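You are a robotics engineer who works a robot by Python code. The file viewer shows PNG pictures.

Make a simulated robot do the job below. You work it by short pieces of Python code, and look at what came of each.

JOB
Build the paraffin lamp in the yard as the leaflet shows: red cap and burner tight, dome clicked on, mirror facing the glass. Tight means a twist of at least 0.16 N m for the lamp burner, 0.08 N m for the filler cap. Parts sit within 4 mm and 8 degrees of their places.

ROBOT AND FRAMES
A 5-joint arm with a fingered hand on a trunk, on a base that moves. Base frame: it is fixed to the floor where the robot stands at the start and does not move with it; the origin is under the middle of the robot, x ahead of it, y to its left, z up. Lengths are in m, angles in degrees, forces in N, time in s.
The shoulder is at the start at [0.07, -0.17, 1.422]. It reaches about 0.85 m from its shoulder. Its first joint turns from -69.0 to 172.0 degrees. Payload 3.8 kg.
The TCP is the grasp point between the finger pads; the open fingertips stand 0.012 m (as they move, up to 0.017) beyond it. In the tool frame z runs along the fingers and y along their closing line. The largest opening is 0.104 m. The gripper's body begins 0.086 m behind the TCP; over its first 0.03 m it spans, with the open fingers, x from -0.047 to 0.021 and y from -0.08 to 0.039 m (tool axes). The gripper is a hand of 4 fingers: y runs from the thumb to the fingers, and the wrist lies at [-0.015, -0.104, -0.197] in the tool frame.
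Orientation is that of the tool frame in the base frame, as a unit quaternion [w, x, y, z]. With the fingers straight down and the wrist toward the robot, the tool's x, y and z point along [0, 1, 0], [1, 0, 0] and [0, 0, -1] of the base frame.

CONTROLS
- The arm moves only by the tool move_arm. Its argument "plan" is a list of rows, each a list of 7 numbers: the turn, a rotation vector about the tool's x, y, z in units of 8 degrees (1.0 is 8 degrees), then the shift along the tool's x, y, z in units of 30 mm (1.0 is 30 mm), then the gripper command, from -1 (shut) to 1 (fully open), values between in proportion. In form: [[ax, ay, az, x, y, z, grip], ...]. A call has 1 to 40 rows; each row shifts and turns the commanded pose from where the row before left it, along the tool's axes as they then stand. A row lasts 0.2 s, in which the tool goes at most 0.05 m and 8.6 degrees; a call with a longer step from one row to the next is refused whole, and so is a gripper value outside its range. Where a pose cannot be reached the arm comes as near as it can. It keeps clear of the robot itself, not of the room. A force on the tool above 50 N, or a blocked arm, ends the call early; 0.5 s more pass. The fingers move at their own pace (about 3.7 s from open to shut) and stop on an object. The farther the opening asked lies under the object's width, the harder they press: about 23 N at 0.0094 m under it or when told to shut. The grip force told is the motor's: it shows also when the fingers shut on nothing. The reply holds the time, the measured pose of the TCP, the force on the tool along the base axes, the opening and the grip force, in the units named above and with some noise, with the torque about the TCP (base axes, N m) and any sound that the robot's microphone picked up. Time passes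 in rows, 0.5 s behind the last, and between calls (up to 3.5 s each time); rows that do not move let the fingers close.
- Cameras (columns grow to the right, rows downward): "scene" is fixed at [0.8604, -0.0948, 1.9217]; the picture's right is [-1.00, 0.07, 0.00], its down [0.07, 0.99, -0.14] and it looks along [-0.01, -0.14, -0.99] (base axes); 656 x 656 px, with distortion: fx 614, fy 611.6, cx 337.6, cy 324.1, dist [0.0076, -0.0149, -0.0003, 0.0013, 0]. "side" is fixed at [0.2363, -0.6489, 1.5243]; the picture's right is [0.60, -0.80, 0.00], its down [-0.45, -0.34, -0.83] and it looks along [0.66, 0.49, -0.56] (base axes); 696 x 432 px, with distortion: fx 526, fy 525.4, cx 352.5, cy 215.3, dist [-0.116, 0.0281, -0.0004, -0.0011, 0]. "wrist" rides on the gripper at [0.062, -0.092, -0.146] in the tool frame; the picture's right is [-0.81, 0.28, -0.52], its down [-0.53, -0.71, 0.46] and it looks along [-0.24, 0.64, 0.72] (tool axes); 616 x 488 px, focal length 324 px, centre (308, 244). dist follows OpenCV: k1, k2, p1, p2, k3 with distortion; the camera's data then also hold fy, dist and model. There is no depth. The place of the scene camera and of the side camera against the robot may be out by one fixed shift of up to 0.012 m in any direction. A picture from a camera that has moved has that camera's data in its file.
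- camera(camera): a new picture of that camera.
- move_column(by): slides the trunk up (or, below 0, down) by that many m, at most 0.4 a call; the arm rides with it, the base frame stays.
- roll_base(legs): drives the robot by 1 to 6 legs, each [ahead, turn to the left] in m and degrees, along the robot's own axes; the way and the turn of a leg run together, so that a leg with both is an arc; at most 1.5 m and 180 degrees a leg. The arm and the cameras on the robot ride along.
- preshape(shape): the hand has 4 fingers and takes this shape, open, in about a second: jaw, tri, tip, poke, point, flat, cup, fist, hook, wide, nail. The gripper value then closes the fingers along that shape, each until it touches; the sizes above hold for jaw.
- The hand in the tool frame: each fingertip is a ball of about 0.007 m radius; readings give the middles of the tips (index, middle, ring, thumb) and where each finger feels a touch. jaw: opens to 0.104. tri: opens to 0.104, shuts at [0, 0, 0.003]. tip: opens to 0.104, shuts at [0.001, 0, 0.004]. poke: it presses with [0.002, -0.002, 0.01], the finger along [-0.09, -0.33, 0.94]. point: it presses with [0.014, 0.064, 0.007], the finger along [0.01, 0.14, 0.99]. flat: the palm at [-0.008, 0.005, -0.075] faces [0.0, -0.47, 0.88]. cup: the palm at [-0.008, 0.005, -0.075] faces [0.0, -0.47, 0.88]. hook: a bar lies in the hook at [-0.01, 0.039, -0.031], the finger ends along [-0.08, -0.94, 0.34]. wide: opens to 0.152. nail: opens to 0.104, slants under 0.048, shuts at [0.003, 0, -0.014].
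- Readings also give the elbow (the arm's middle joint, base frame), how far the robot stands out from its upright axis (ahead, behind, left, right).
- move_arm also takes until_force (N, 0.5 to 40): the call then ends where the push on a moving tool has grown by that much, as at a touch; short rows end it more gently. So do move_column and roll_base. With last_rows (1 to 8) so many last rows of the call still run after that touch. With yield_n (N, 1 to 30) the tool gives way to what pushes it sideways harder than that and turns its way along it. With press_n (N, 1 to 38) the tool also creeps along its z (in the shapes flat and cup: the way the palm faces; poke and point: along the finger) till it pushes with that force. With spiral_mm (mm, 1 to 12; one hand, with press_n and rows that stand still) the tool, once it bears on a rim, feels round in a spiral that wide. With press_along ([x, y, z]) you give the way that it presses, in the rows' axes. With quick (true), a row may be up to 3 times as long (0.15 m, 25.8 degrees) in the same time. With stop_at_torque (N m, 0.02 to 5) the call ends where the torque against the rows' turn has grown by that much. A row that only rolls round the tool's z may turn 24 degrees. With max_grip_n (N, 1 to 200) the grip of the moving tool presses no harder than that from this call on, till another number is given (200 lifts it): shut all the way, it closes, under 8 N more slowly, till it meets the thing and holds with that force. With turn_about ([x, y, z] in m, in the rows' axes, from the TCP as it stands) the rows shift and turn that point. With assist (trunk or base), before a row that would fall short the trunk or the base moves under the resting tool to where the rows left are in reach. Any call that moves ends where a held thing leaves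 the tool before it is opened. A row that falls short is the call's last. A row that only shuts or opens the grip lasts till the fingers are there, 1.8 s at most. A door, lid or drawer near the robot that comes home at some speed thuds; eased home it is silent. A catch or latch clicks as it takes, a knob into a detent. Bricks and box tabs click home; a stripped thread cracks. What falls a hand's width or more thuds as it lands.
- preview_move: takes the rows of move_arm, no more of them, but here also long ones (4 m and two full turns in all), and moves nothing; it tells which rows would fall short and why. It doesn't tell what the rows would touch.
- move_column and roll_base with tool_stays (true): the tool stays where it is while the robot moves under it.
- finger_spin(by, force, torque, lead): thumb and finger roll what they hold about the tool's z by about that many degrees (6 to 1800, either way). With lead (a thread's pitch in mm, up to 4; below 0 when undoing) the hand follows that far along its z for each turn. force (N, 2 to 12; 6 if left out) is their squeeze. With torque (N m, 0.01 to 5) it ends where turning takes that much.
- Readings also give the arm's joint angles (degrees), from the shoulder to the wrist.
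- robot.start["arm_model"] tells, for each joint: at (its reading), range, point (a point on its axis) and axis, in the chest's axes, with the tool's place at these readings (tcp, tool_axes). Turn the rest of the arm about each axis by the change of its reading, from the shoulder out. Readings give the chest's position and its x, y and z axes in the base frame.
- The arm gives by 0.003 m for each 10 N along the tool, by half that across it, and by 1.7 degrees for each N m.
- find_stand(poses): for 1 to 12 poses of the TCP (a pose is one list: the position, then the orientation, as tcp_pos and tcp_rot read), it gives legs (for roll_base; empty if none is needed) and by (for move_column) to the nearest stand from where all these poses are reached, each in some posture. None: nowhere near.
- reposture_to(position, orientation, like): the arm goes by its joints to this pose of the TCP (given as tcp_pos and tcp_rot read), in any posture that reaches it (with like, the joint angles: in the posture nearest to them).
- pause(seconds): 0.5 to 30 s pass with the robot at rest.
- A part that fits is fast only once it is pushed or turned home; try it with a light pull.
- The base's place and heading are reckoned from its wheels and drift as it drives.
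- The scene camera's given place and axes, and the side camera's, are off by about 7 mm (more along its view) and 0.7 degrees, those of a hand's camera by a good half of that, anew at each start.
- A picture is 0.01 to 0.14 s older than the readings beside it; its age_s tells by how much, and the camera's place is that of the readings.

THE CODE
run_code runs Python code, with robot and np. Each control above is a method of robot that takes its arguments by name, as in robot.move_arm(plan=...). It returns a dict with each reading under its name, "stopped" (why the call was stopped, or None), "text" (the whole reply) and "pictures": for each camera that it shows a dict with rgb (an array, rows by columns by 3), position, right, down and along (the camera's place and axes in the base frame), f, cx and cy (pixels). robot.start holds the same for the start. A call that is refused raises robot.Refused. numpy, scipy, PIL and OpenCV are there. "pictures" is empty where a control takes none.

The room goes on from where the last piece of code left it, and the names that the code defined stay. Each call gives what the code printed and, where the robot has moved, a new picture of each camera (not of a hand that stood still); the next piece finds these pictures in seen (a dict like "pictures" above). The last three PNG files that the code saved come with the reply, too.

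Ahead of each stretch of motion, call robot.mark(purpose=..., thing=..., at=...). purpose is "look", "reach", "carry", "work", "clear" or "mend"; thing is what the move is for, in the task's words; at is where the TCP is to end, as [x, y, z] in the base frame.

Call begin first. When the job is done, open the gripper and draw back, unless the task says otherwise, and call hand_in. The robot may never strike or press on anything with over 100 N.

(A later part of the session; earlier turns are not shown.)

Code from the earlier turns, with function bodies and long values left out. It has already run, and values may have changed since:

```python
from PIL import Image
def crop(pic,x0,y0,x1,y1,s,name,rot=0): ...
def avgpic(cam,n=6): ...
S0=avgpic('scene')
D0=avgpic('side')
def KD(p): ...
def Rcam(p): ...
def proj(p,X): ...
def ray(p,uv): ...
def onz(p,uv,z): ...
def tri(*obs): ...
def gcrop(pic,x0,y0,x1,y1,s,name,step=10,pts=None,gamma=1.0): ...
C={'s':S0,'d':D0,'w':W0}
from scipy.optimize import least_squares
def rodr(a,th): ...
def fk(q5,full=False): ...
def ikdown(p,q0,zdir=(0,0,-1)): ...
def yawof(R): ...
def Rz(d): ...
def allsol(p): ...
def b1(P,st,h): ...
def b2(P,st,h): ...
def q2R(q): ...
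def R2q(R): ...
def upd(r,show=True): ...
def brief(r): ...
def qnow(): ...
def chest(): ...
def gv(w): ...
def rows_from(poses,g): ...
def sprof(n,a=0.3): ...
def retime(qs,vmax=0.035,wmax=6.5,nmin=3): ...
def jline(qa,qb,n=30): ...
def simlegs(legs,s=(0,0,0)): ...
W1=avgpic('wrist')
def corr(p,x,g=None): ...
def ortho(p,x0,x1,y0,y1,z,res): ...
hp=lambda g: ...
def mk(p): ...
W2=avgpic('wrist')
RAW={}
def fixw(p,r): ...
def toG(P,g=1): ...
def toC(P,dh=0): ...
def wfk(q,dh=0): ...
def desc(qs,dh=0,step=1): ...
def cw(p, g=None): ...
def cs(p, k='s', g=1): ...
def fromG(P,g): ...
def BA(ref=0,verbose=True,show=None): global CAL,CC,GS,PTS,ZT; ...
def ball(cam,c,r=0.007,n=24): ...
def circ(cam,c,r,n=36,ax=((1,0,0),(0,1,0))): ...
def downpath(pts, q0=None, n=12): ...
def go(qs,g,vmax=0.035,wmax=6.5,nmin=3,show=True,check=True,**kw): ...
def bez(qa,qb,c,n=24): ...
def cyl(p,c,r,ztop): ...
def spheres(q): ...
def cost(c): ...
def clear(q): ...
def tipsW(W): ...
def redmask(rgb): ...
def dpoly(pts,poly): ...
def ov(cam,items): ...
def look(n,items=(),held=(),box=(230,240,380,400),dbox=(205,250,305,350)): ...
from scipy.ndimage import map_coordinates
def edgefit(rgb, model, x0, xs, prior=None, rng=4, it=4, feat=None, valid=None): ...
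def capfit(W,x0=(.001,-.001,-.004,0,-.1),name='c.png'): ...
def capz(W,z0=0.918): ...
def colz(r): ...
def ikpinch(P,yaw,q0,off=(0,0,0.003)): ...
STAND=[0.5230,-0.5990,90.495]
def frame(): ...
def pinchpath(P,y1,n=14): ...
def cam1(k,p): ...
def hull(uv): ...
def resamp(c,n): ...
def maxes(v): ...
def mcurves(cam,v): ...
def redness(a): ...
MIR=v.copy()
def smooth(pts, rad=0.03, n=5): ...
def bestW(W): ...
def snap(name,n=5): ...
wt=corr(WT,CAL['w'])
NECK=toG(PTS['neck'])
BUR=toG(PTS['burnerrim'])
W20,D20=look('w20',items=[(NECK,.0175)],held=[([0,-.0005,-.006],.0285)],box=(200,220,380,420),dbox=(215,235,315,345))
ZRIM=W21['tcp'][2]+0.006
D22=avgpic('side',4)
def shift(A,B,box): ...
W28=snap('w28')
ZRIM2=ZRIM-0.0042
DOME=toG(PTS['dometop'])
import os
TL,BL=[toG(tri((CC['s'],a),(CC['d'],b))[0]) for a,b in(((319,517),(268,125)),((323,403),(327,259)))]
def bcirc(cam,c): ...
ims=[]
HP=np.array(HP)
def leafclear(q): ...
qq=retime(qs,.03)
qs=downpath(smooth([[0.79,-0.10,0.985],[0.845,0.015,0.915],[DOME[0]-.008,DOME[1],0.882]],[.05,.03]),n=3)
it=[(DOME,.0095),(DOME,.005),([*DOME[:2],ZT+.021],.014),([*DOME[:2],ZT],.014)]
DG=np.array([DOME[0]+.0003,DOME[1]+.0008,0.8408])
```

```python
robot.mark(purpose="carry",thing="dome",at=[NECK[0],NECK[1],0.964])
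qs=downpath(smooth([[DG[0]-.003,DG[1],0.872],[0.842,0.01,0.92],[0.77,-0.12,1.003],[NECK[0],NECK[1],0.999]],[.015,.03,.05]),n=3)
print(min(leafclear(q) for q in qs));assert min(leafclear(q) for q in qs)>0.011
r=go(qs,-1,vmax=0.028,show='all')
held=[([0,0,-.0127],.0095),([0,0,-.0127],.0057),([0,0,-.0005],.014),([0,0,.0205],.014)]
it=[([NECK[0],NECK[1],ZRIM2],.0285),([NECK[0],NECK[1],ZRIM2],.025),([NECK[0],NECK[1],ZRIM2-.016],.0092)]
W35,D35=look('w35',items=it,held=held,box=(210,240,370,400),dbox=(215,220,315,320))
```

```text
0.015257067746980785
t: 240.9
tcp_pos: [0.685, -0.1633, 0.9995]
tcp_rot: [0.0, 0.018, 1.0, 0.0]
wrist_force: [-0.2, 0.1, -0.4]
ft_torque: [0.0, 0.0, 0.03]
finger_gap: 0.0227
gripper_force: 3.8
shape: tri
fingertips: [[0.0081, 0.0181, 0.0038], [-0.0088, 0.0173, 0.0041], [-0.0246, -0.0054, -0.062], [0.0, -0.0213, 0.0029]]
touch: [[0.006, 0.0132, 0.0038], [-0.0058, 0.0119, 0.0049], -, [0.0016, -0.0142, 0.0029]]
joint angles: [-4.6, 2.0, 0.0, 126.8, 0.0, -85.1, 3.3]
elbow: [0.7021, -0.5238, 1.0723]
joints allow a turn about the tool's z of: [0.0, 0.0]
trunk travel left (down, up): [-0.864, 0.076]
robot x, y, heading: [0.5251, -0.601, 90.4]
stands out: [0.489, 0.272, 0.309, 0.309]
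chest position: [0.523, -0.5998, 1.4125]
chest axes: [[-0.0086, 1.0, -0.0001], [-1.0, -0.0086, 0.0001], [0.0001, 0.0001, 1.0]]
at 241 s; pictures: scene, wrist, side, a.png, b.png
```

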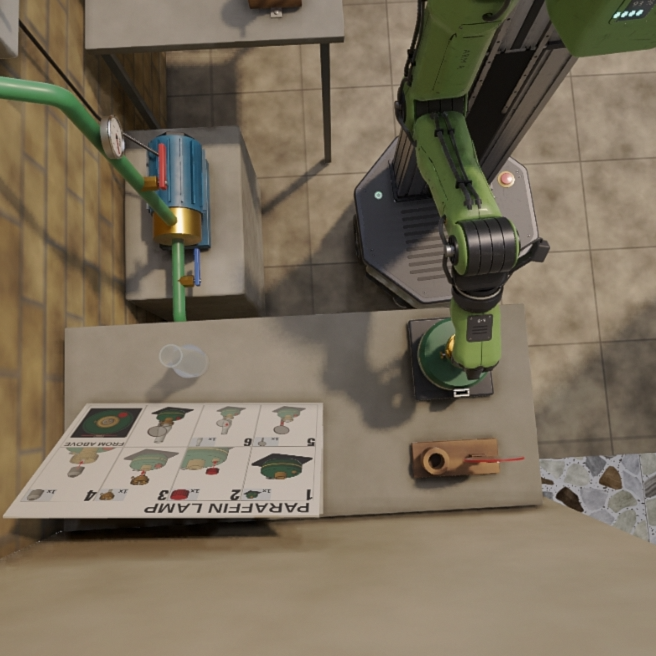

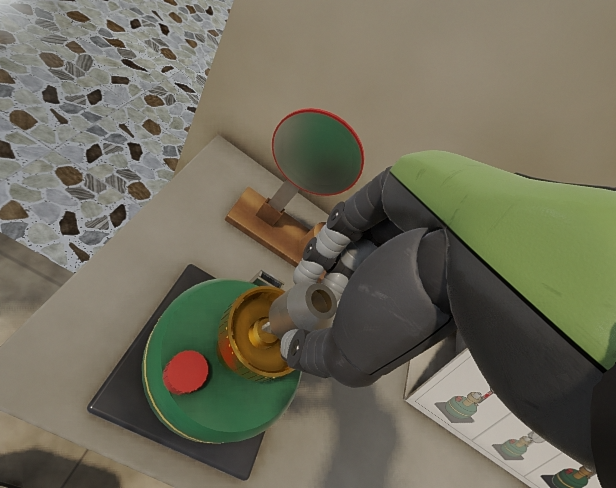

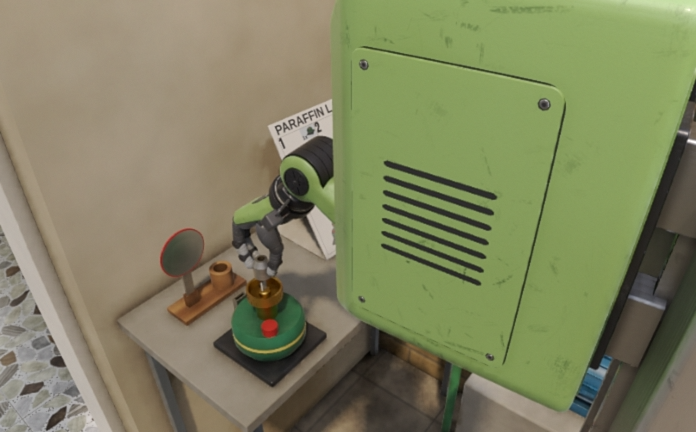

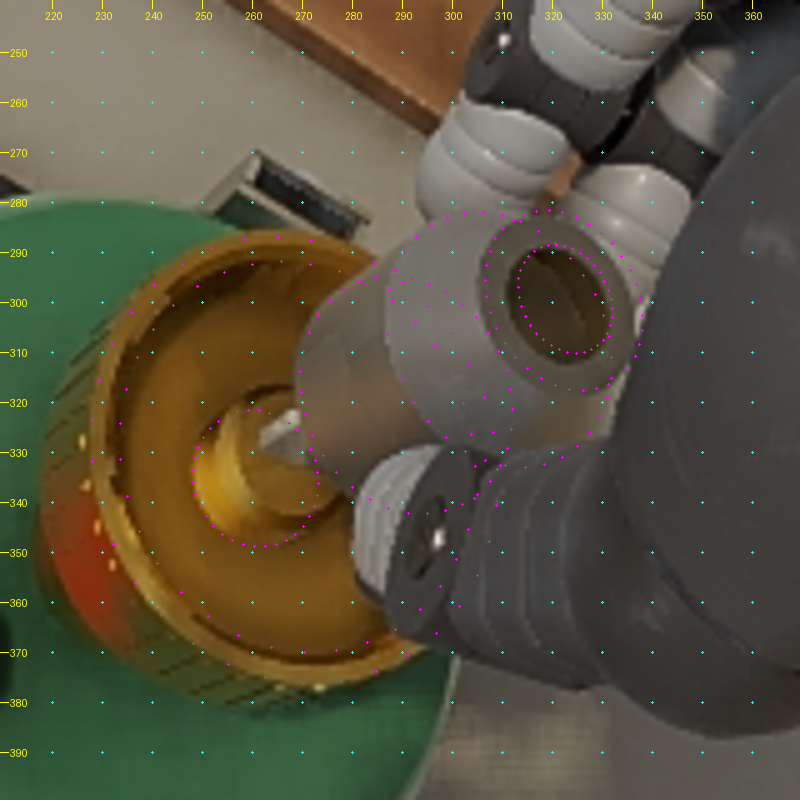

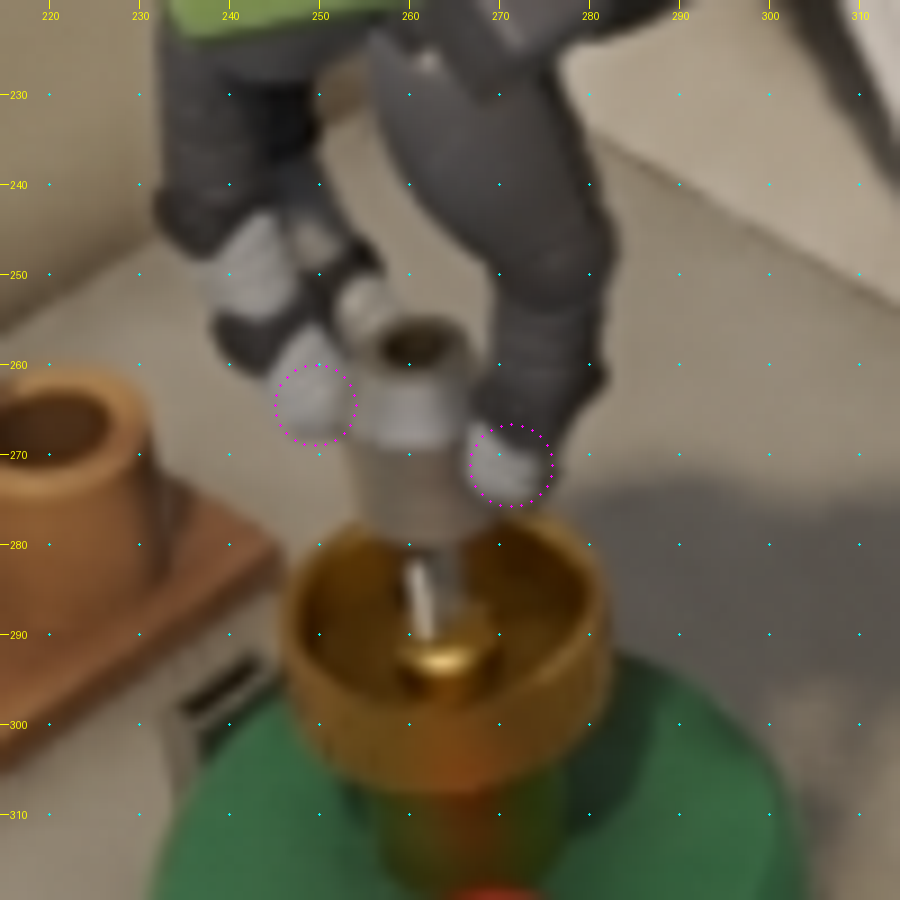

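```python
tg=np.array([NECK[0],NECK[1]+.0003])
r=go(downpath([[*tg,0.975]],n=4),-1,vmax=0.009)
r=go(downpath([[*tg,0.956]],n=6),-1,vmax=0.0028,until_force=2.5,show='all')
W36,D36=look('w36',items=it[:2],held=held,box=(230,240,380,390),dbox=(215,235,315,335));print(W36['tcp'].round(4))
```

```text
t: 242.4 | tcp_pos: [0.6835, -0.1637, 0.9737] | tcp_rot: [0.0, 0.014, 1.0, 0.0] | wrist_force: [0.1, -0.1, -0.2] | ft_torque: [0.02, 0.03, 0.0] | finger_gap: 0.0211 | gripper_force: 3.4 | touch: [[0.0076, 0.0129, 0.0041], [-0.0051, 0.0124, 0.0048], -, [0.0014, -0.0141, 0.0025]] | joint angles: [-6.2, 1.8, 0.0, 122.8, 0.0, -79.6, 2.9] | joints allow a turn about the tool's z of: [0.0, 0.0] | robot x, y, heading: [0.5251, -0.601, 90.4] | chest position: [0.523, -0.5999, 1.4125]
t: 244.7
tcp_pos: [0.6838, -0.1623, 0.9606]
tcp_rot: [0.0, 0.014, 1.0, 0.001]
wrist_force: [0.3, 1.6, 0.7]
ft_torque: [0.03, -0.02, 0.0]
finger_gap: 0.0232
gripper_force: 4.6
shape: tri
fingertips: [[0.0088, 0.019, 0.0043], [-0.0088, 0.0173, 0.0041], [-0.0246, -0.0054, -0.062], [0.0015, -0.0201, 0.0036]]
touch: [[0.0074, 0.013, 0.0037], [-0.0065, 0.0136, 0.0048], -, [0.0024, -0.0175, 0.0038]]
joint angles: [-7.0, 1.7, 0.0, 120.6, 0.0, -76.6, 2.8]
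elbow: [0.702, -0.5381, 1.0713]
joints allow a turn about the tool's z of: [0.0, 0.0]
trunk travel left (down, up): [-0.865, 0.075]
robot x, y, heading: [0.5251, -0.601, 90.4]
stands out: [0.49, 0.272, 0.309, 0.309]
chest position: [0.5229, -0.5999, 1.4125]
chest axes: [[-0.0087, 1.0, 0.0001], [-1.0, -0.0087, 0.0001], [0.0001, -0.0001, 1.0]]
stopped in row 9: the force on the tool changed by as much as was asked; the commanded pose now lies on the row's line, as far along as the tool got
[ 0.6836 -0.163   0.9611]
at 245 s; pictures: scene, wrist, side, a.png, b.png
```

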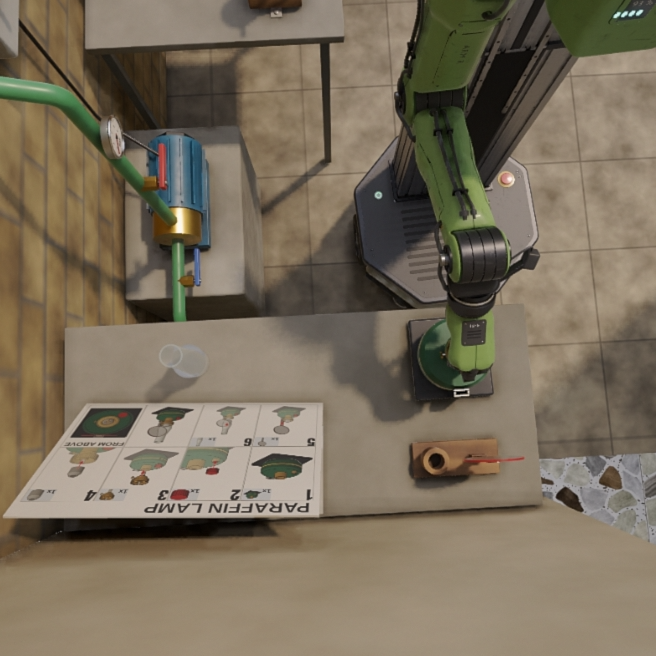

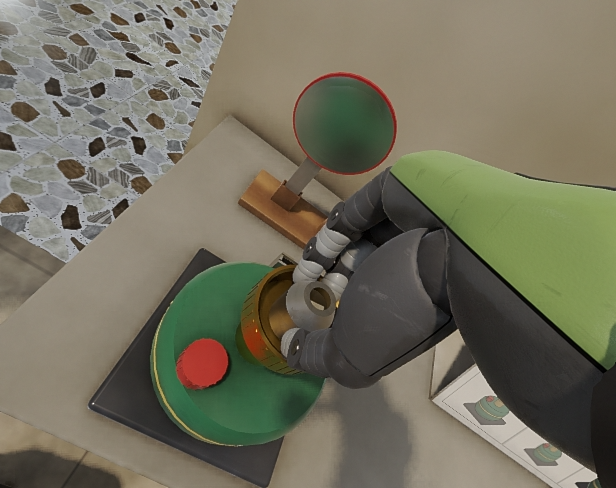

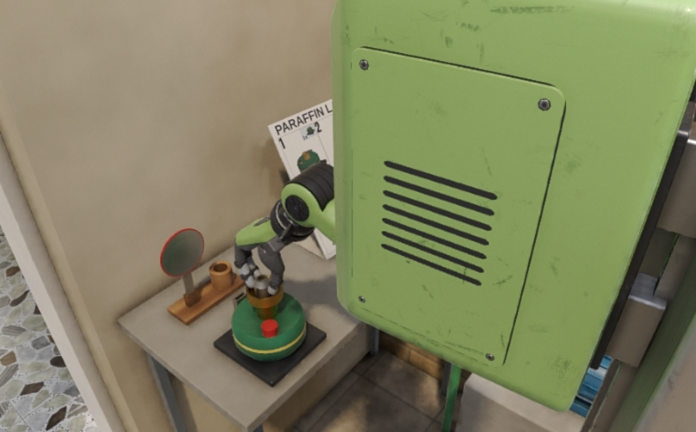

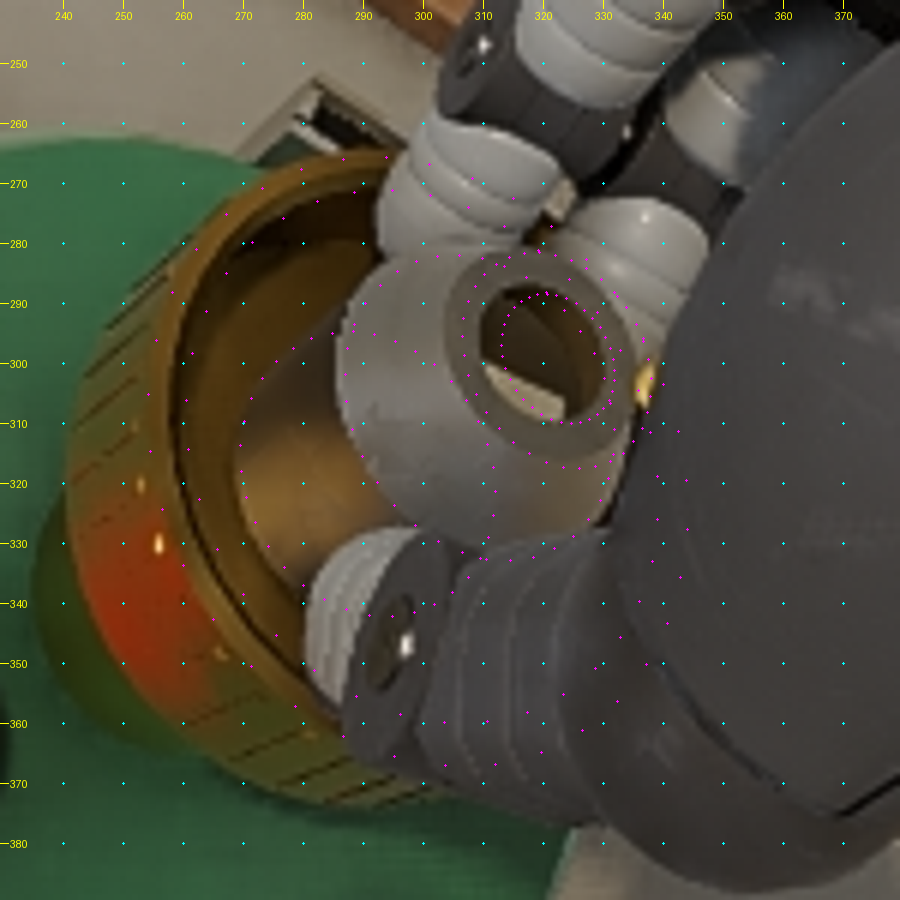

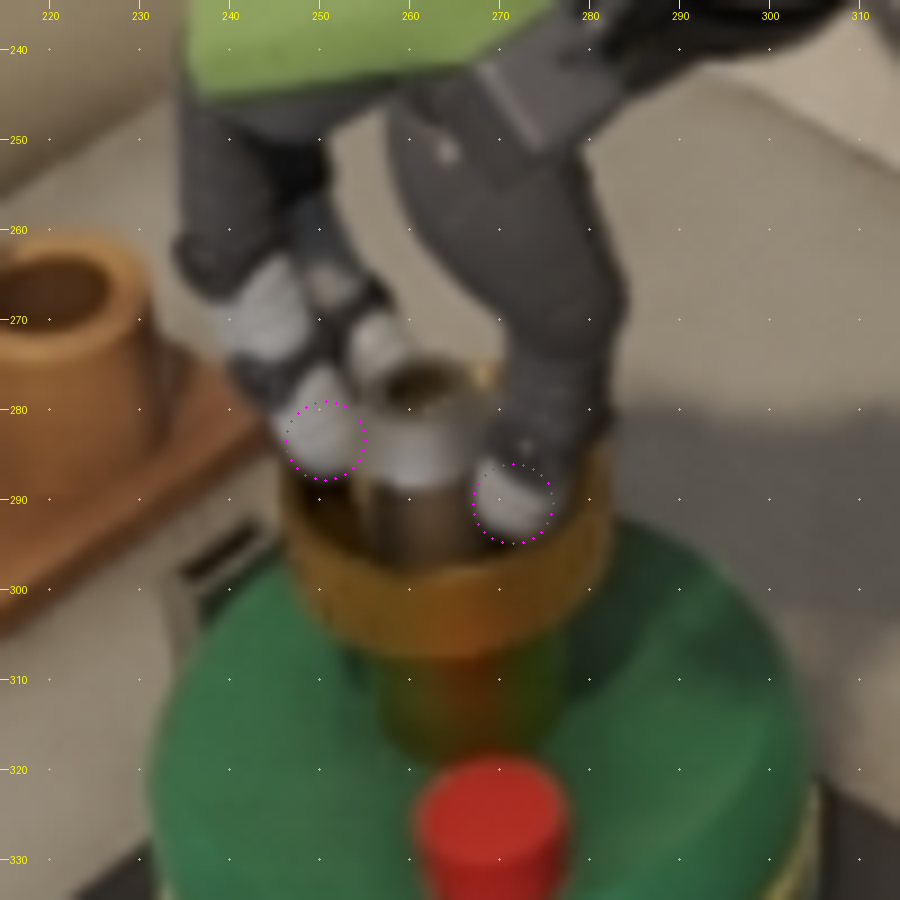

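```python
robot.mark(purpose="work",thing="dome",at=[NECK[0],NECK[1]-.002,0.98])
qq=retime(downpath([[NECK[0],NECK[1]-.0003,0.975],[NECK[0],NECK[1]-.002,0.989]],n=4),0.008)
rows=rows_from([fk(q) for q in qq],gv(0.032));rows[-1][6]=-1;rows[-2][6]=gv(0.026)
for i in range(len(rows)): rows[i][5]*=(1-.002/.028)
r=upd(robot.move_arm(plan=[[0,0,0,0,0,-.001/.03,gv(0.032)]]*2+[[0,0,0,0,0,0,gv(0.032)]]+rows+[[0,0,0,0,0,0,-1]],max_grip_n=12),'all')
dz=lambda z:[([NECK[0],NECK[1],z],.0095),([NECK[0],NECK[1],z],.0059),([NECK[0],NECK[1],z-.012],.014)]
W37,D37=look('w37',items=it[:1]+dz(.9725),box=(230,240,380,390),dbox=(215,235,315,335));print(W37['tcp'].round(4))
```

```text
t: 248.0
tcp_pos: [0.6831, -0.1659, 0.9891]
tcp_rot: [0.0, 0.014, 1.0, 0.0]
wrist_force: [-0.2, -0.5, -0.9]
ft_torque: [-0.01, 0.01, 0.01]
finger_gap: 0.0117
gripper_force: 0.0
shape: tri
fingertips: [[0.0088, 0.013, 0.0042], [-0.0087, 0.0109, 0.0035], [-0.0249, -0.0068, -0.0562], [-0.0001, -0.0149, 0.0034]]
joint angles: [-5.7, 1.7, 0.0, 125.3, 0.0, -82.6, 2.8]
elbow: [0.7032, -0.5303, 1.071]
joints allow a turn about the tool's z of: [0.0, 0.0]
trunk travel left (down, up): [-0.865, 0.075]
robot x, y, heading: [0.5251, -0.601, 90.4]
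stands out: [0.483, 0.272, 0.309, 0.309]
chest position: [0.523, -0.5998, 1.4125]
chest axes: [[-0.0086, 1.0, 0.0], [-1.0, -0.0086, 0.0001], [0.0001, 0.0, 1.0]]
[ 0.6831 -0.1659  0.9886]
at 248 s; pictures: scene, wrist, side, a.png, b.png
```

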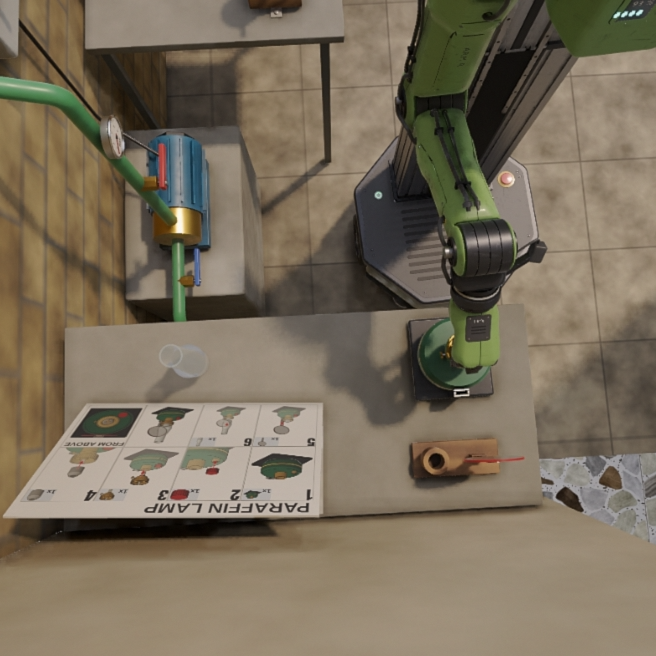

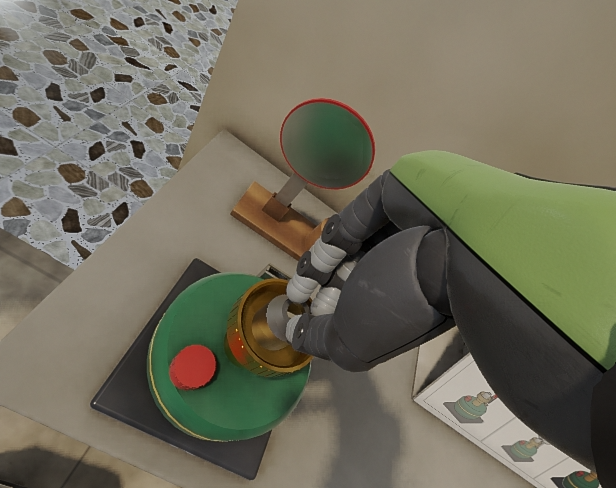

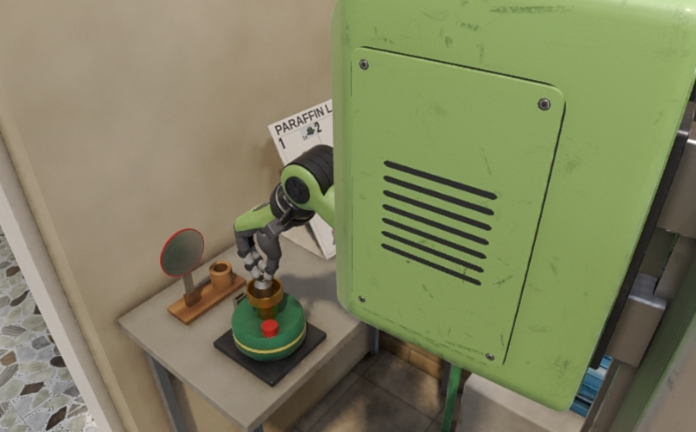

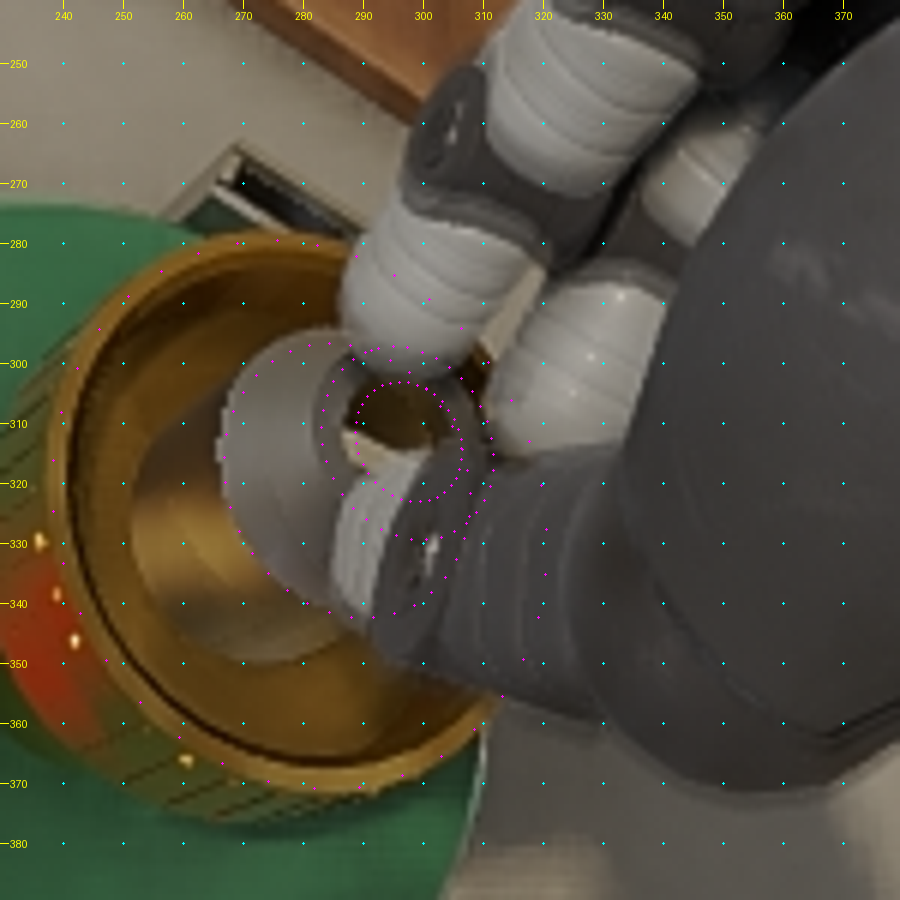

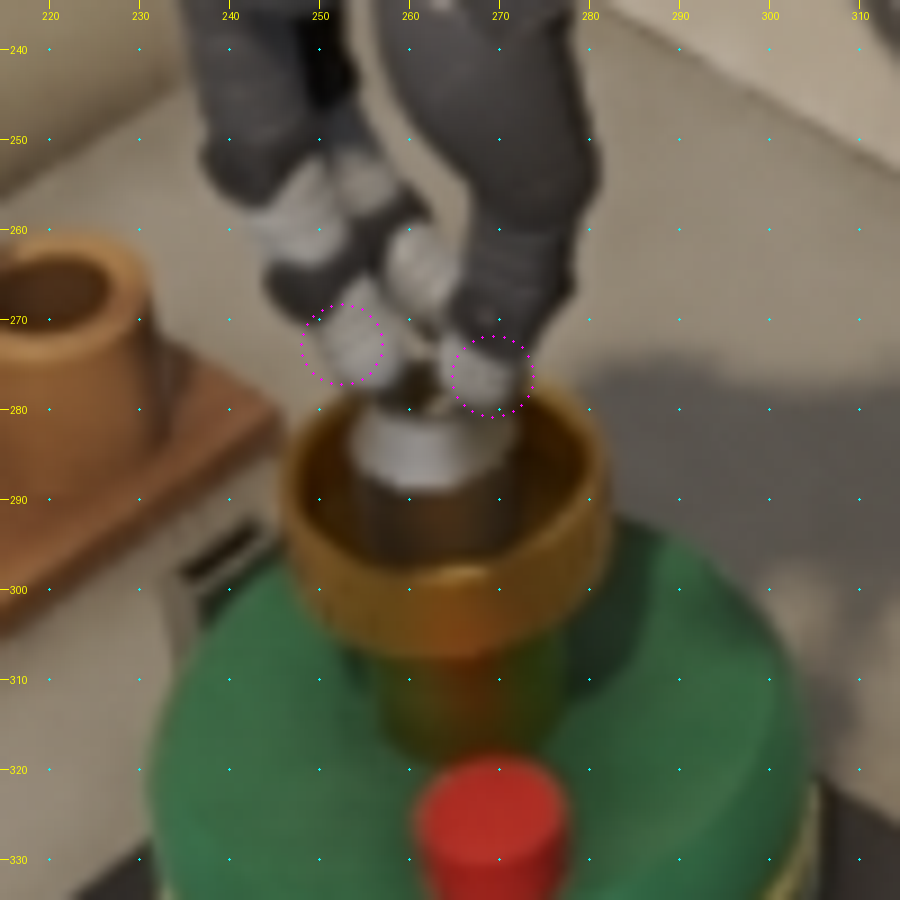

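```python
r=go(downpath([[NECK[0]-.0005,NECK[1]-.0012,0.986],[NECK[0]-.0003,NECK[1]-.0015,0.972]],n=5),-1,vmax=0.0022,until_force=14,show='all')
W38,D38=look('w38',items=it[:1]+dz(.9697),box=(230,240,380,390),dbox=(215,235,315,335));print(W38['tcp'].round(4))
print('dome',shift(D37,D38,(255,283,267,293)))
```

```text
t: 250.9
tcp_pos: [0.6838, -0.1633, 0.981]
tcp_rot: [-0.002, 0.018, 1.0, 0.001]
wrist_force: [0.3, 1.8, 1.4]
ft_torque: [0.03, 0.0, 0.0]
finger_gap: 0.0
gripper_force: 6.5
shape: tri
fingertips: [[0.0087, 0.0023, 0.0045], [-0.0094, 0.0001, 0.0043], [-0.0251, -0.0053, -0.0591], [0.0003, -0.0057, 0.0026]]
joint angles: [-5.9, 1.9, 0.0, 124.0, 0.0, -81.1, 3.4]
elbow: [0.7042, -0.5334, 1.0705]
joints allow a turn about the tool's z of: [0.0, 0.0]
trunk travel left (down, up): [-0.865, 0.075]
robot x, y, heading: [0.5251, -0.601, 90.4]
stands out: [0.477, 0.272, 0.309, 0.309]
chest position: [0.5229, -0.6003, 1.4124]
chest axes: [[-0.0088, 1.0, 0.0003], [-1.0, -0.0088, 0.0001], [0.0001, -0.0003, 1.0]]
heard: snap
stopped in row 10: the force on the tool changed by as much as was asked; the commanded pose now lies on the row's line, as far along as the tool got
[ 0.6842 -0.1641  0.982 ]
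dome (0.4, 0.6, 0.974)
at 251 s; pictures: scene, wrist, side, a.png, b.png
```

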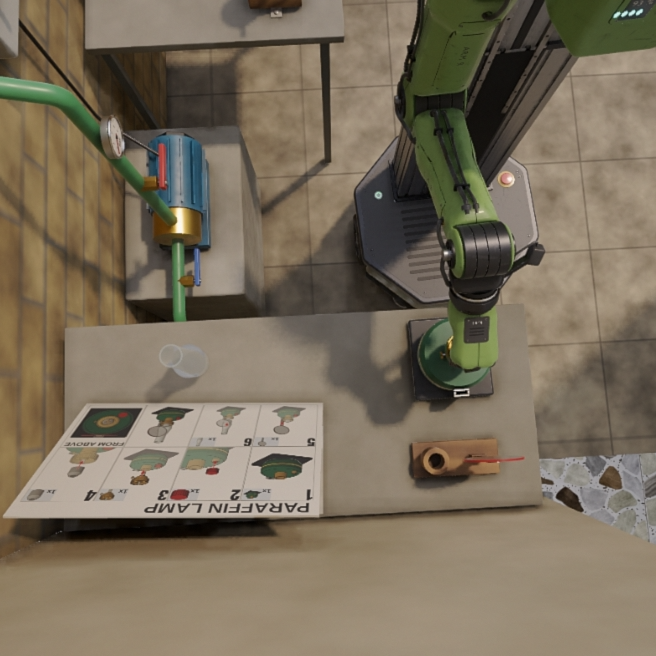

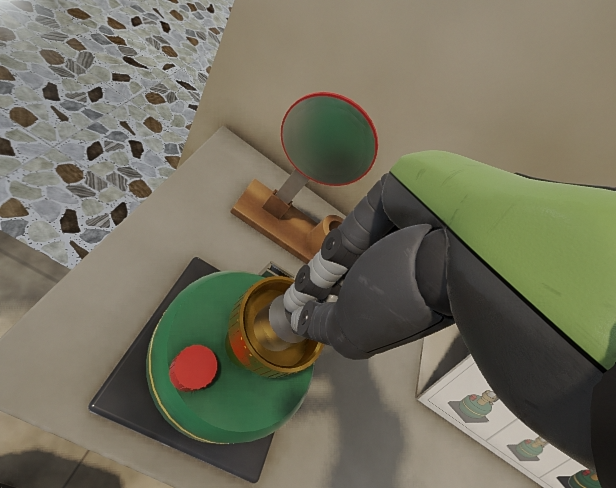

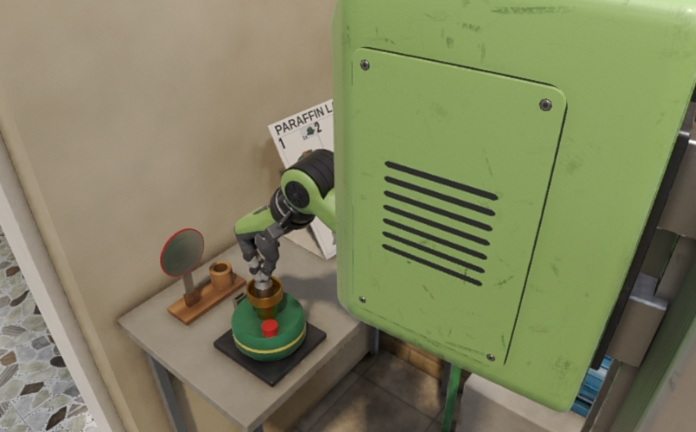

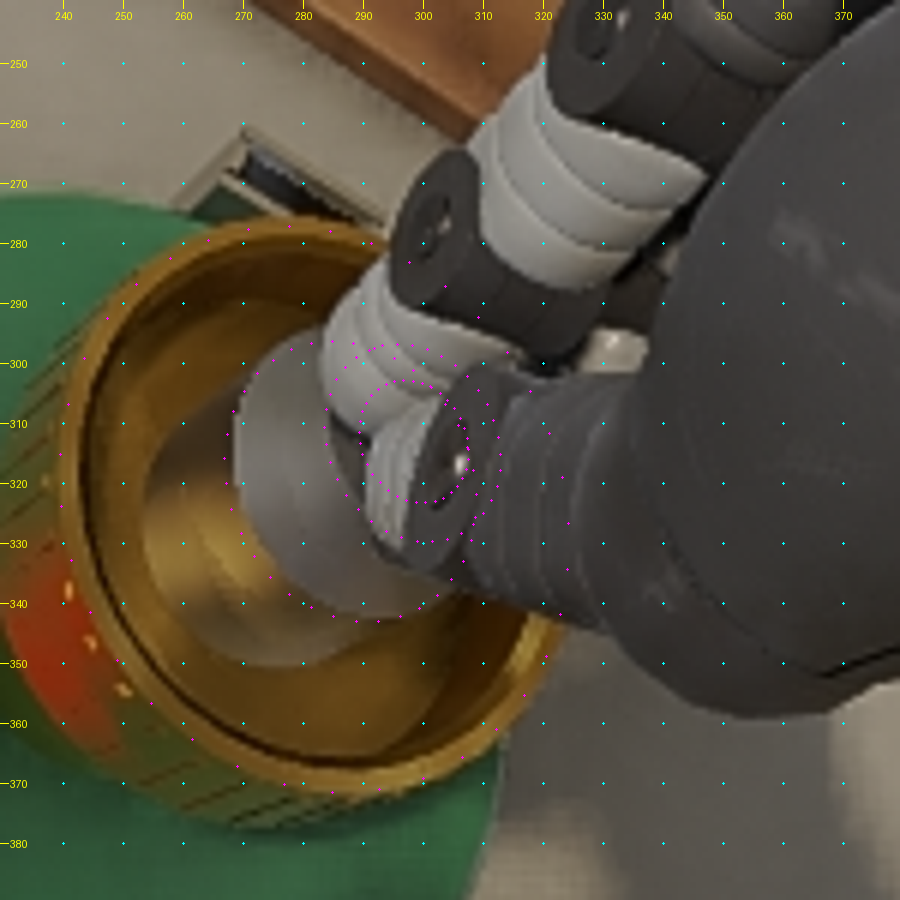

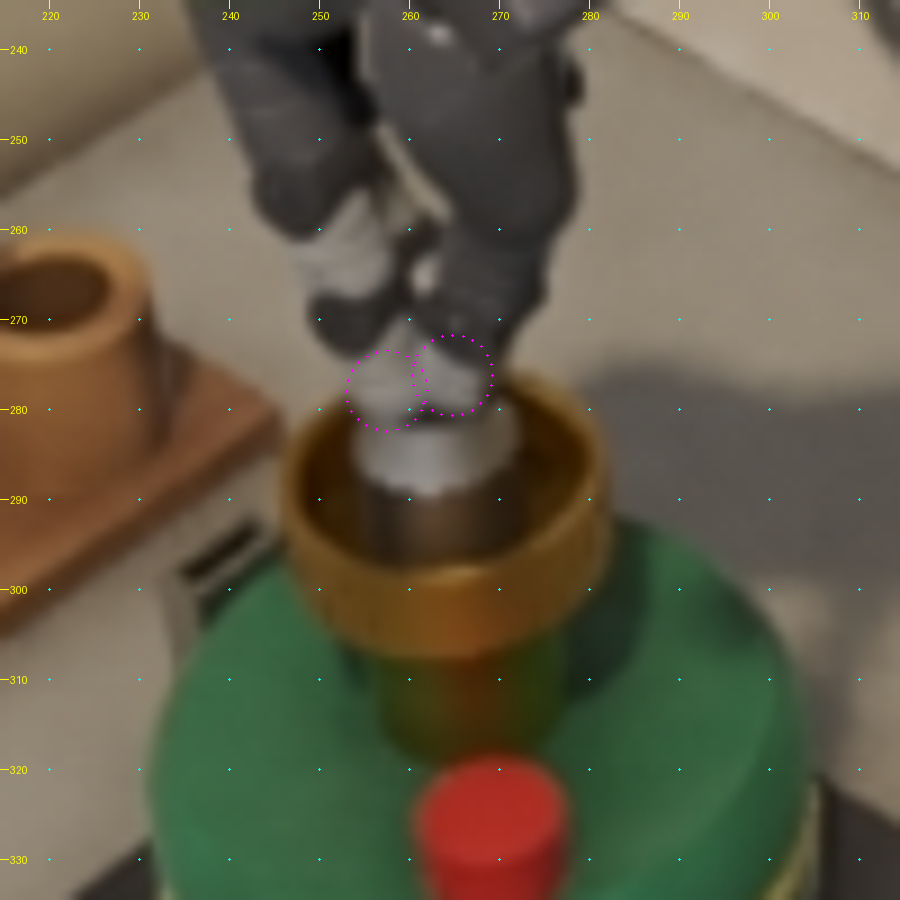

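```python
robot.mark(purpose="work",thing="dome",at=[NECK[0],NECK[1],0.964])
r=upd(robot.move_arm(plan=[[0,0,0,0,0,-.004/.03,-1],[0,0,0,0,0,0,gv(0.031)]]))
r=go(downpath([[NECK[0],NECK[1]+.0008,0.9640]],n=5),gv(0.031),vmax=0.006)
r=upd(robot.move_arm(plan=[[0,0,0,0,0,0,-1]],max_grip_n=5))
Da=avgpic('side',4)
r=upd(robot.move_arm(plan=[[0,0,0,0,0,-.0006/.03,-1]]*4+[[0,0,0,0,0,0,-1]]*3,until_force=2.5),'all')
W39,D39=look('w39',items=it[:1]+dz(.9705),box=(230,240,380,390),dbox=(215,235,315,335));print(W39['tcp'].round(4))
print('dome',shift(D38,D39,(257,283,266,294)),shift(Da,D39,(257,275,266,294)))
```

```text
t: 252.3 | tcp_pos: [0.6825, -0.1638, 0.9852] | tcp_rot: [-0.003, 0.017, 1.0, 0.001] | wrist_force: [-0.2, 0.8, 0.1] | ft_torque: [-0.02, -0.02, 0.0] | finger_gap: 0.0292 | gripper_force: 0.1 | joint angles: [-5.8, 1.7, 0.0, 124.6, 0.0, -81.8, 3.3] | joints allow a turn about the tool's z of: [0.0, 0.0] | robot x, y, heading: [0.5251, -0.601, 90.4] | chest position: [0.523, -0.5998, 1.4125]
t: 253.7 | tcp_pos: [0.6848, -0.1625, 0.9643] | tcp_rot: [0.0, 0.015, 1.0, -0.002] | wrist_force: [-0.7, 0.1, 1.8] | ft_torque: [-0.01, 0.02, 0.03] | finger_gap: 0.0293 | gripper_force: 0.1 | touch: [-, -, -, [0.0041, -0.0256, 0.0118]] | joint angles: [-6.4, 1.9, 0.0, 121.0, 0.0, -78.0, 3.1] | joints allow a turn about the tool's z of: [0.0, 0.0] | robot x, y, heading: [0.5251, -0.601, 90.4] | chest position: [0.523, -0.6001, 1.4126]
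t: 255.6 | tcp_pos: [0.6857, -0.1612, 0.9646] | tcp_rot: [0.0, 0.016, 1.0, -0.004] | wrist_force: [0.0, -0.8, -0.4] | mean force: [-0.22, -0.74, 0.29] | ft_torque: [-0.02, -0.01, 0.01] | finger_gap: 0.0228 | gripper_force: 4.1 | touch: [[0.0071, 0.0126, 0.0039], [-0.0066, 0.0117, 0.0039], -, [0.001, -0.0143, 0.0034]] | joint angles: [-6.4, 1.9, 0.0, 120.8, 0.0, -77.8, 3.1] | joints allow a turn about the tool's z of: [0.0, 0.0] | robot x, y, heading: [0.5251, -0.6011, 90.4] | chest position: [0.5229, -0.6003, 1.4125]
t: 257.2
tcp_pos: [0.6857, -0.1625, 0.9648]
tcp_rot: [0.0, 0.015, 1.0, -0.003]
wrist_force: [0.0, -1.8, -0.9]
mean force: [-0.42, -1.13, -1.53]
ft_torque: [0.01, -0.01, 0.02]
finger_gap: 0.0228
gripper_force: 4.8
shape: tri
fingertips: [[0.0085, 0.0194, 0.0042], [-0.0102, 0.0166, 0.0043], [-0.0245, -0.005, -0.0628], [-0.001, -0.0203, 0.0035]]
touch: [[0.007, 0.0135, 0.0048], [-0.0064, 0.0114, 0.0044], -, [0.0005, -0.0141, 0.0046]]
joint angles: [-6.5, 1.9, 0.0, 121.2, 0.0, -78.1, 3.1]
elbow: [0.7013, -0.5354, 1.0723]
joints allow a turn about the tool's z of: [0.0, 0.0]
trunk travel left (down, up): [-0.865, 0.075]
robot x, y, heading: [0.5251, -0.601, 90.4]
stands out: [0.49, 0.272, 0.309, 0.309]
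chest position: [0.523, -0.5998, 1.4125]
chest axes: [[-0.0087, 1.0, 0.0], [-1.0, -0.0087, 0.0001], [0.0001, 0.0, 1.0]]
[ 0.6851 -0.163   0.9653]
dome (-0.3, -0.1, 0.99) (0.0, 0.0, 0.996)
at 257 s; pictures: scene, wrist, side, a.png, b.png
```

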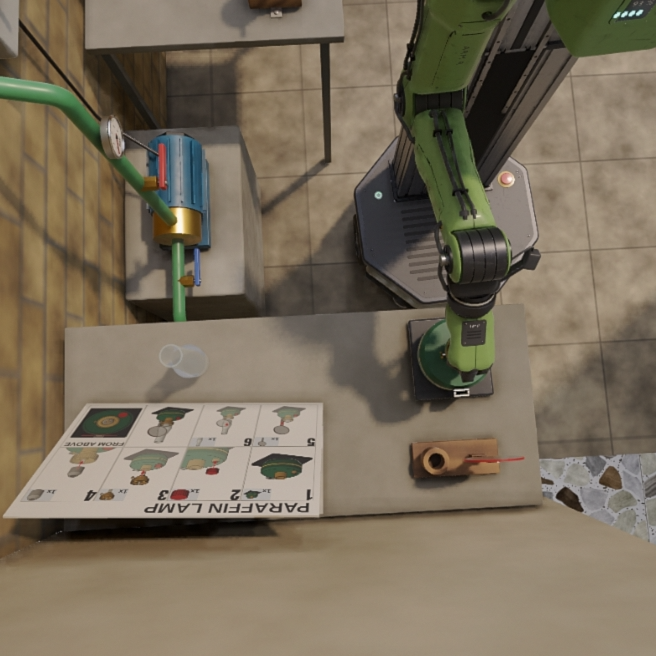

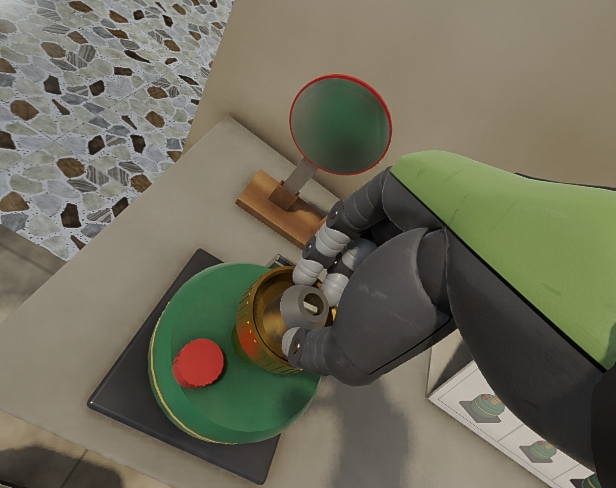

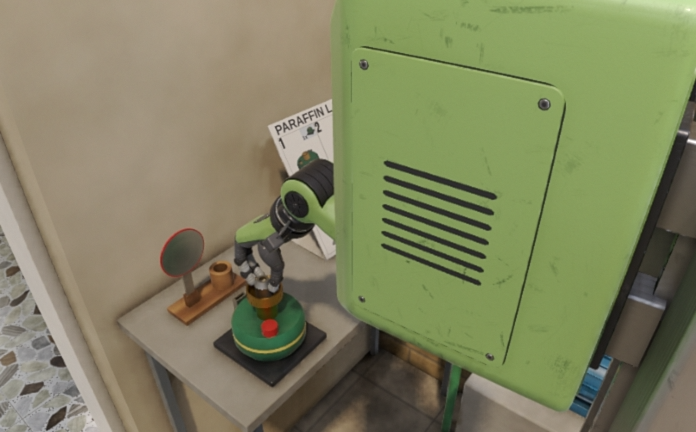

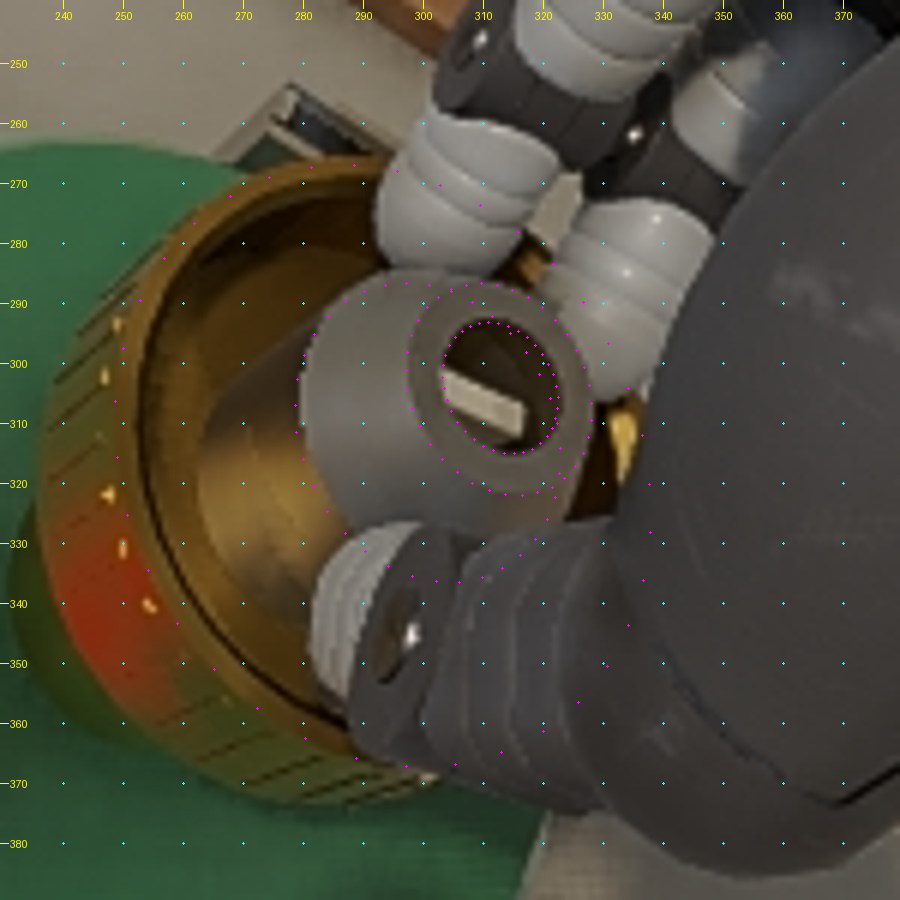

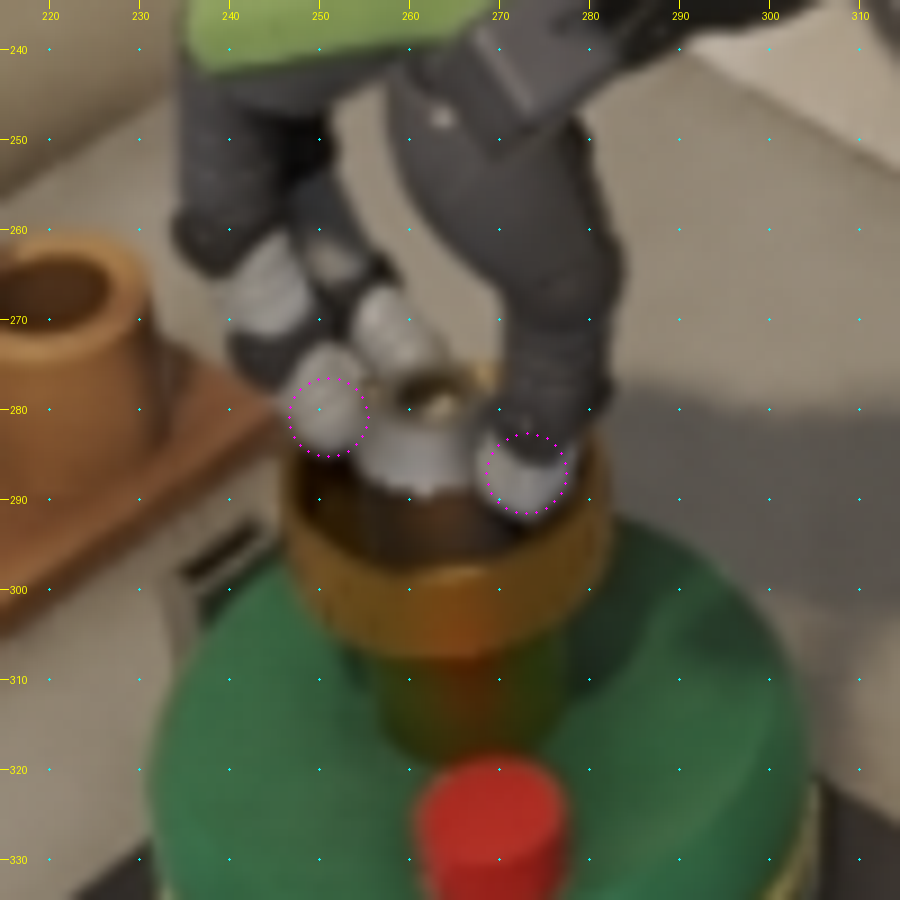

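```python
def mfit(views,v,free=range(8),iters=4,valid=None):
    v=np.array(v,float);free=list(free);dl=np.array([1e-4]*3+[.1,.1]+[1e-4]*3)
    for it_ in range(iters):
        data=[]
        for cam,p in views:
            red=redness(p['rgb'].astype(float));o,i_=mcurves(cam,v);c=resamp(o,70);t=np.roll(c,-1,0)-np.roll(c,1,0);n=np.c_[t[:,1],-t[:,0]];n/=np.linalg.norm(n,axis=1)[:,None];n*=np.sign(((c-c.mean(0))*n).sum(1))[:,None]
            sc=max(1,np.ptp(c[:,0])/90);ss=np.arange(-8*sc,5*sc,.1*sc);po=[];pi=[]
            for a,b in zip(c,n):
                P_=a+ss[:,None]*b
                if P_.min()<1 or P_[:,0].max()>614 or P_[:,1].max()>486 or (valid and not valid(a)): continue
                pr=map_coordinates(red,[P_[:,1],P_[:,0]],order=1);k=pr.argmax();px=p['rgb'][int(round(P_[k,1])),int(round(P_[k,0]))].astype(float)
                if pr[k]<.44 or k<12 or k>len(ss)-12 or px[1]>1.5*px[2]+8 or pr[-1]>pr[k]-.1: continue
                hi=np.where(pr[k:]<(pr[k]+pr[-1])/2)[0];lo=np.where(pr[:k]<(pr[k]+pr[0])/2)[0]
                if len(hi) and len(lo): po.append(P_[k+hi[0]]);pi.append(P_[lo[-1]])
            if len(po): data.append((cam,np.array(po),np.array(pi),sc))
        def f(x):
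            w=v.copy();w[free]=x;r=[]
            for cam,po,pi,sc in data:
                o,i_=mcurves(cam,w);r+=list(dpoly(po,o)/sc)+list(dpoly(pi,i_)/sc)
            return np.array(r)
        s=least_squares(f,v[free],x_scale=dl[free]*10,loss='soft_l1',f_scale=.5,jac=lambda x:np.array([(f(x+d)-f(x-d))/(2*d.sum()) for d in np.diag(dl[free])]).T,max_nfev=20);v[free]=s.x
    print(np.array2string(v,precision=4,suppress_small=True),round(float(np.median(np.abs(s.fun))),2),[len(d[1]) for d in data]);return v
vw=[(cam1('w1',W1),W1),(cw(C['w2']),W2)]+[(cw(RAW[k]),RAW[k]) for k in('w10','w17','w18','w19','w20','w22','w29','w35')]
MIR=mfit(vw,MIR+[0,.002,0,0,-2,0,0,0])
for k in('w17','w18','w19'): mfit([(cw(RAW[k]),RAW[k])],MIR,free=range(5),iters=2)
Rm=maxes(MIR)
def onplane(cam,uv,p0,n):
    o,d=ray(cam,uv);return o+d*((p0-o)@n)/(d@n)
c17=cw(RAW['w17']);pb=MIR[:3]+Rm[:,1]*MIR[6]/2
for uv in[(133.5,298),(161,308.8),(142.5,274.5),(173.5,287),(127,299.5),(164.8,313),(122.5,312),(156.5,324.5)]: print(uv,((onplane(c17,uv,pb,Rm[:,1])-MIR[:3])@Rm).round(4))
SOC=toG(PTS['socket']);print(SOC)
def rect(c,yaw,a,b,n=8):
    R=Rz(yaw);k=[(-a,-b),(a,-b),(a,b),(-a,b),(-a,-b)];return np.array([np.array(c)+R@[*(np.array(p)+(np.array(q)-p)*t),0] for p,q in zip(k[:-1],k[1:]) for t in np.linspace(0,1,n,endpoint=False)])
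def tile(specs,name,sz=480,gamma=.8):
    ims=[]
    for W,c,h,pts in specs:
        x,y=int(c[0]),int(c[1]);gcrop(W,x-h,y-h,x+h,y+h,sz/(2*h),'t.png',pts=pts,gamma=gamma);ims.append(np.array(Image.open('t.png').resize((sz,sz))))
    os.remove('t.png');n=(len(ims)+1)//2;ims+=[ims[0]*0]*(2*n-len(ims));Image.fromarray(np.vstack([np.hstack(ims[:n]),np.hstack(ims[n:])])).save(name)
RC=np.vstack([rect(SOC,-2.7,.0125,.006),rect(SOC,-2.7,.01,.0035)])
tile([(W,proj(cam,SOC)[0],h,proj(cam,RC)) for W,cam,h in((RAW['w35'],cw(RAW['w35']),20),(W2,cw(C['w2']),16),(S0,cam1('s',S0),12),(W1,cam1('w1',W1),12),(RAW['w32'],cw(RAW['w32']),20),(D0,cam1('d',D0),10))],'a.png',sz=420)
gcrop(RAW['w18'],115,215,215,315,9,'b.png')
gcrop(RAW['w29'],255,135,335,215,11,'c.png')
```

```text
[ 0.6658  0.0104  0.9576 -3.4631  1.5211  0.0458  0.0025  0.0437] 0.33 [39, 35, 59, 43, 50, 45, 54, 61, 69, 54]
[ 0.6659  0.0104  0.9586 -3.7753  1.5078  0.0458  0.0025  0.0437] 0.2 [43]
[ 0.6663  0.0097  0.9584 -3.7489  1.6292  0.0458  0.0025  0.0437] 0.12 [47]
[ 0.6661  0.01    0.9581 -3.6161  1.5412  0.0458  0.0025  0.0437] 0.21 [44]
(133.5, 298) [-0.009   0.0013 -0.0935]
(161, 308.8) [ 0.0094  0.0013 -0.094 ]
(142.5, 274.5) [-0.0085  0.0013 -0.0508]
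(173.5, 287) [ 0.0092  0.0013 -0.0505]
(127, 299.5) [-0.0125  0.0013 -0.1011]
(164.8, 313) [ 0.013   0.0013 -0.0994]
(122.5, 312) [-0.013   0.0013 -0.1319]
(156.5, 324.5) [ 0.0125  0.0013 -0.132 ]
[ 0.68726783 -0.0969366   0.89455067]
at 257 s; pictures: a.png, b.png, c.png
```

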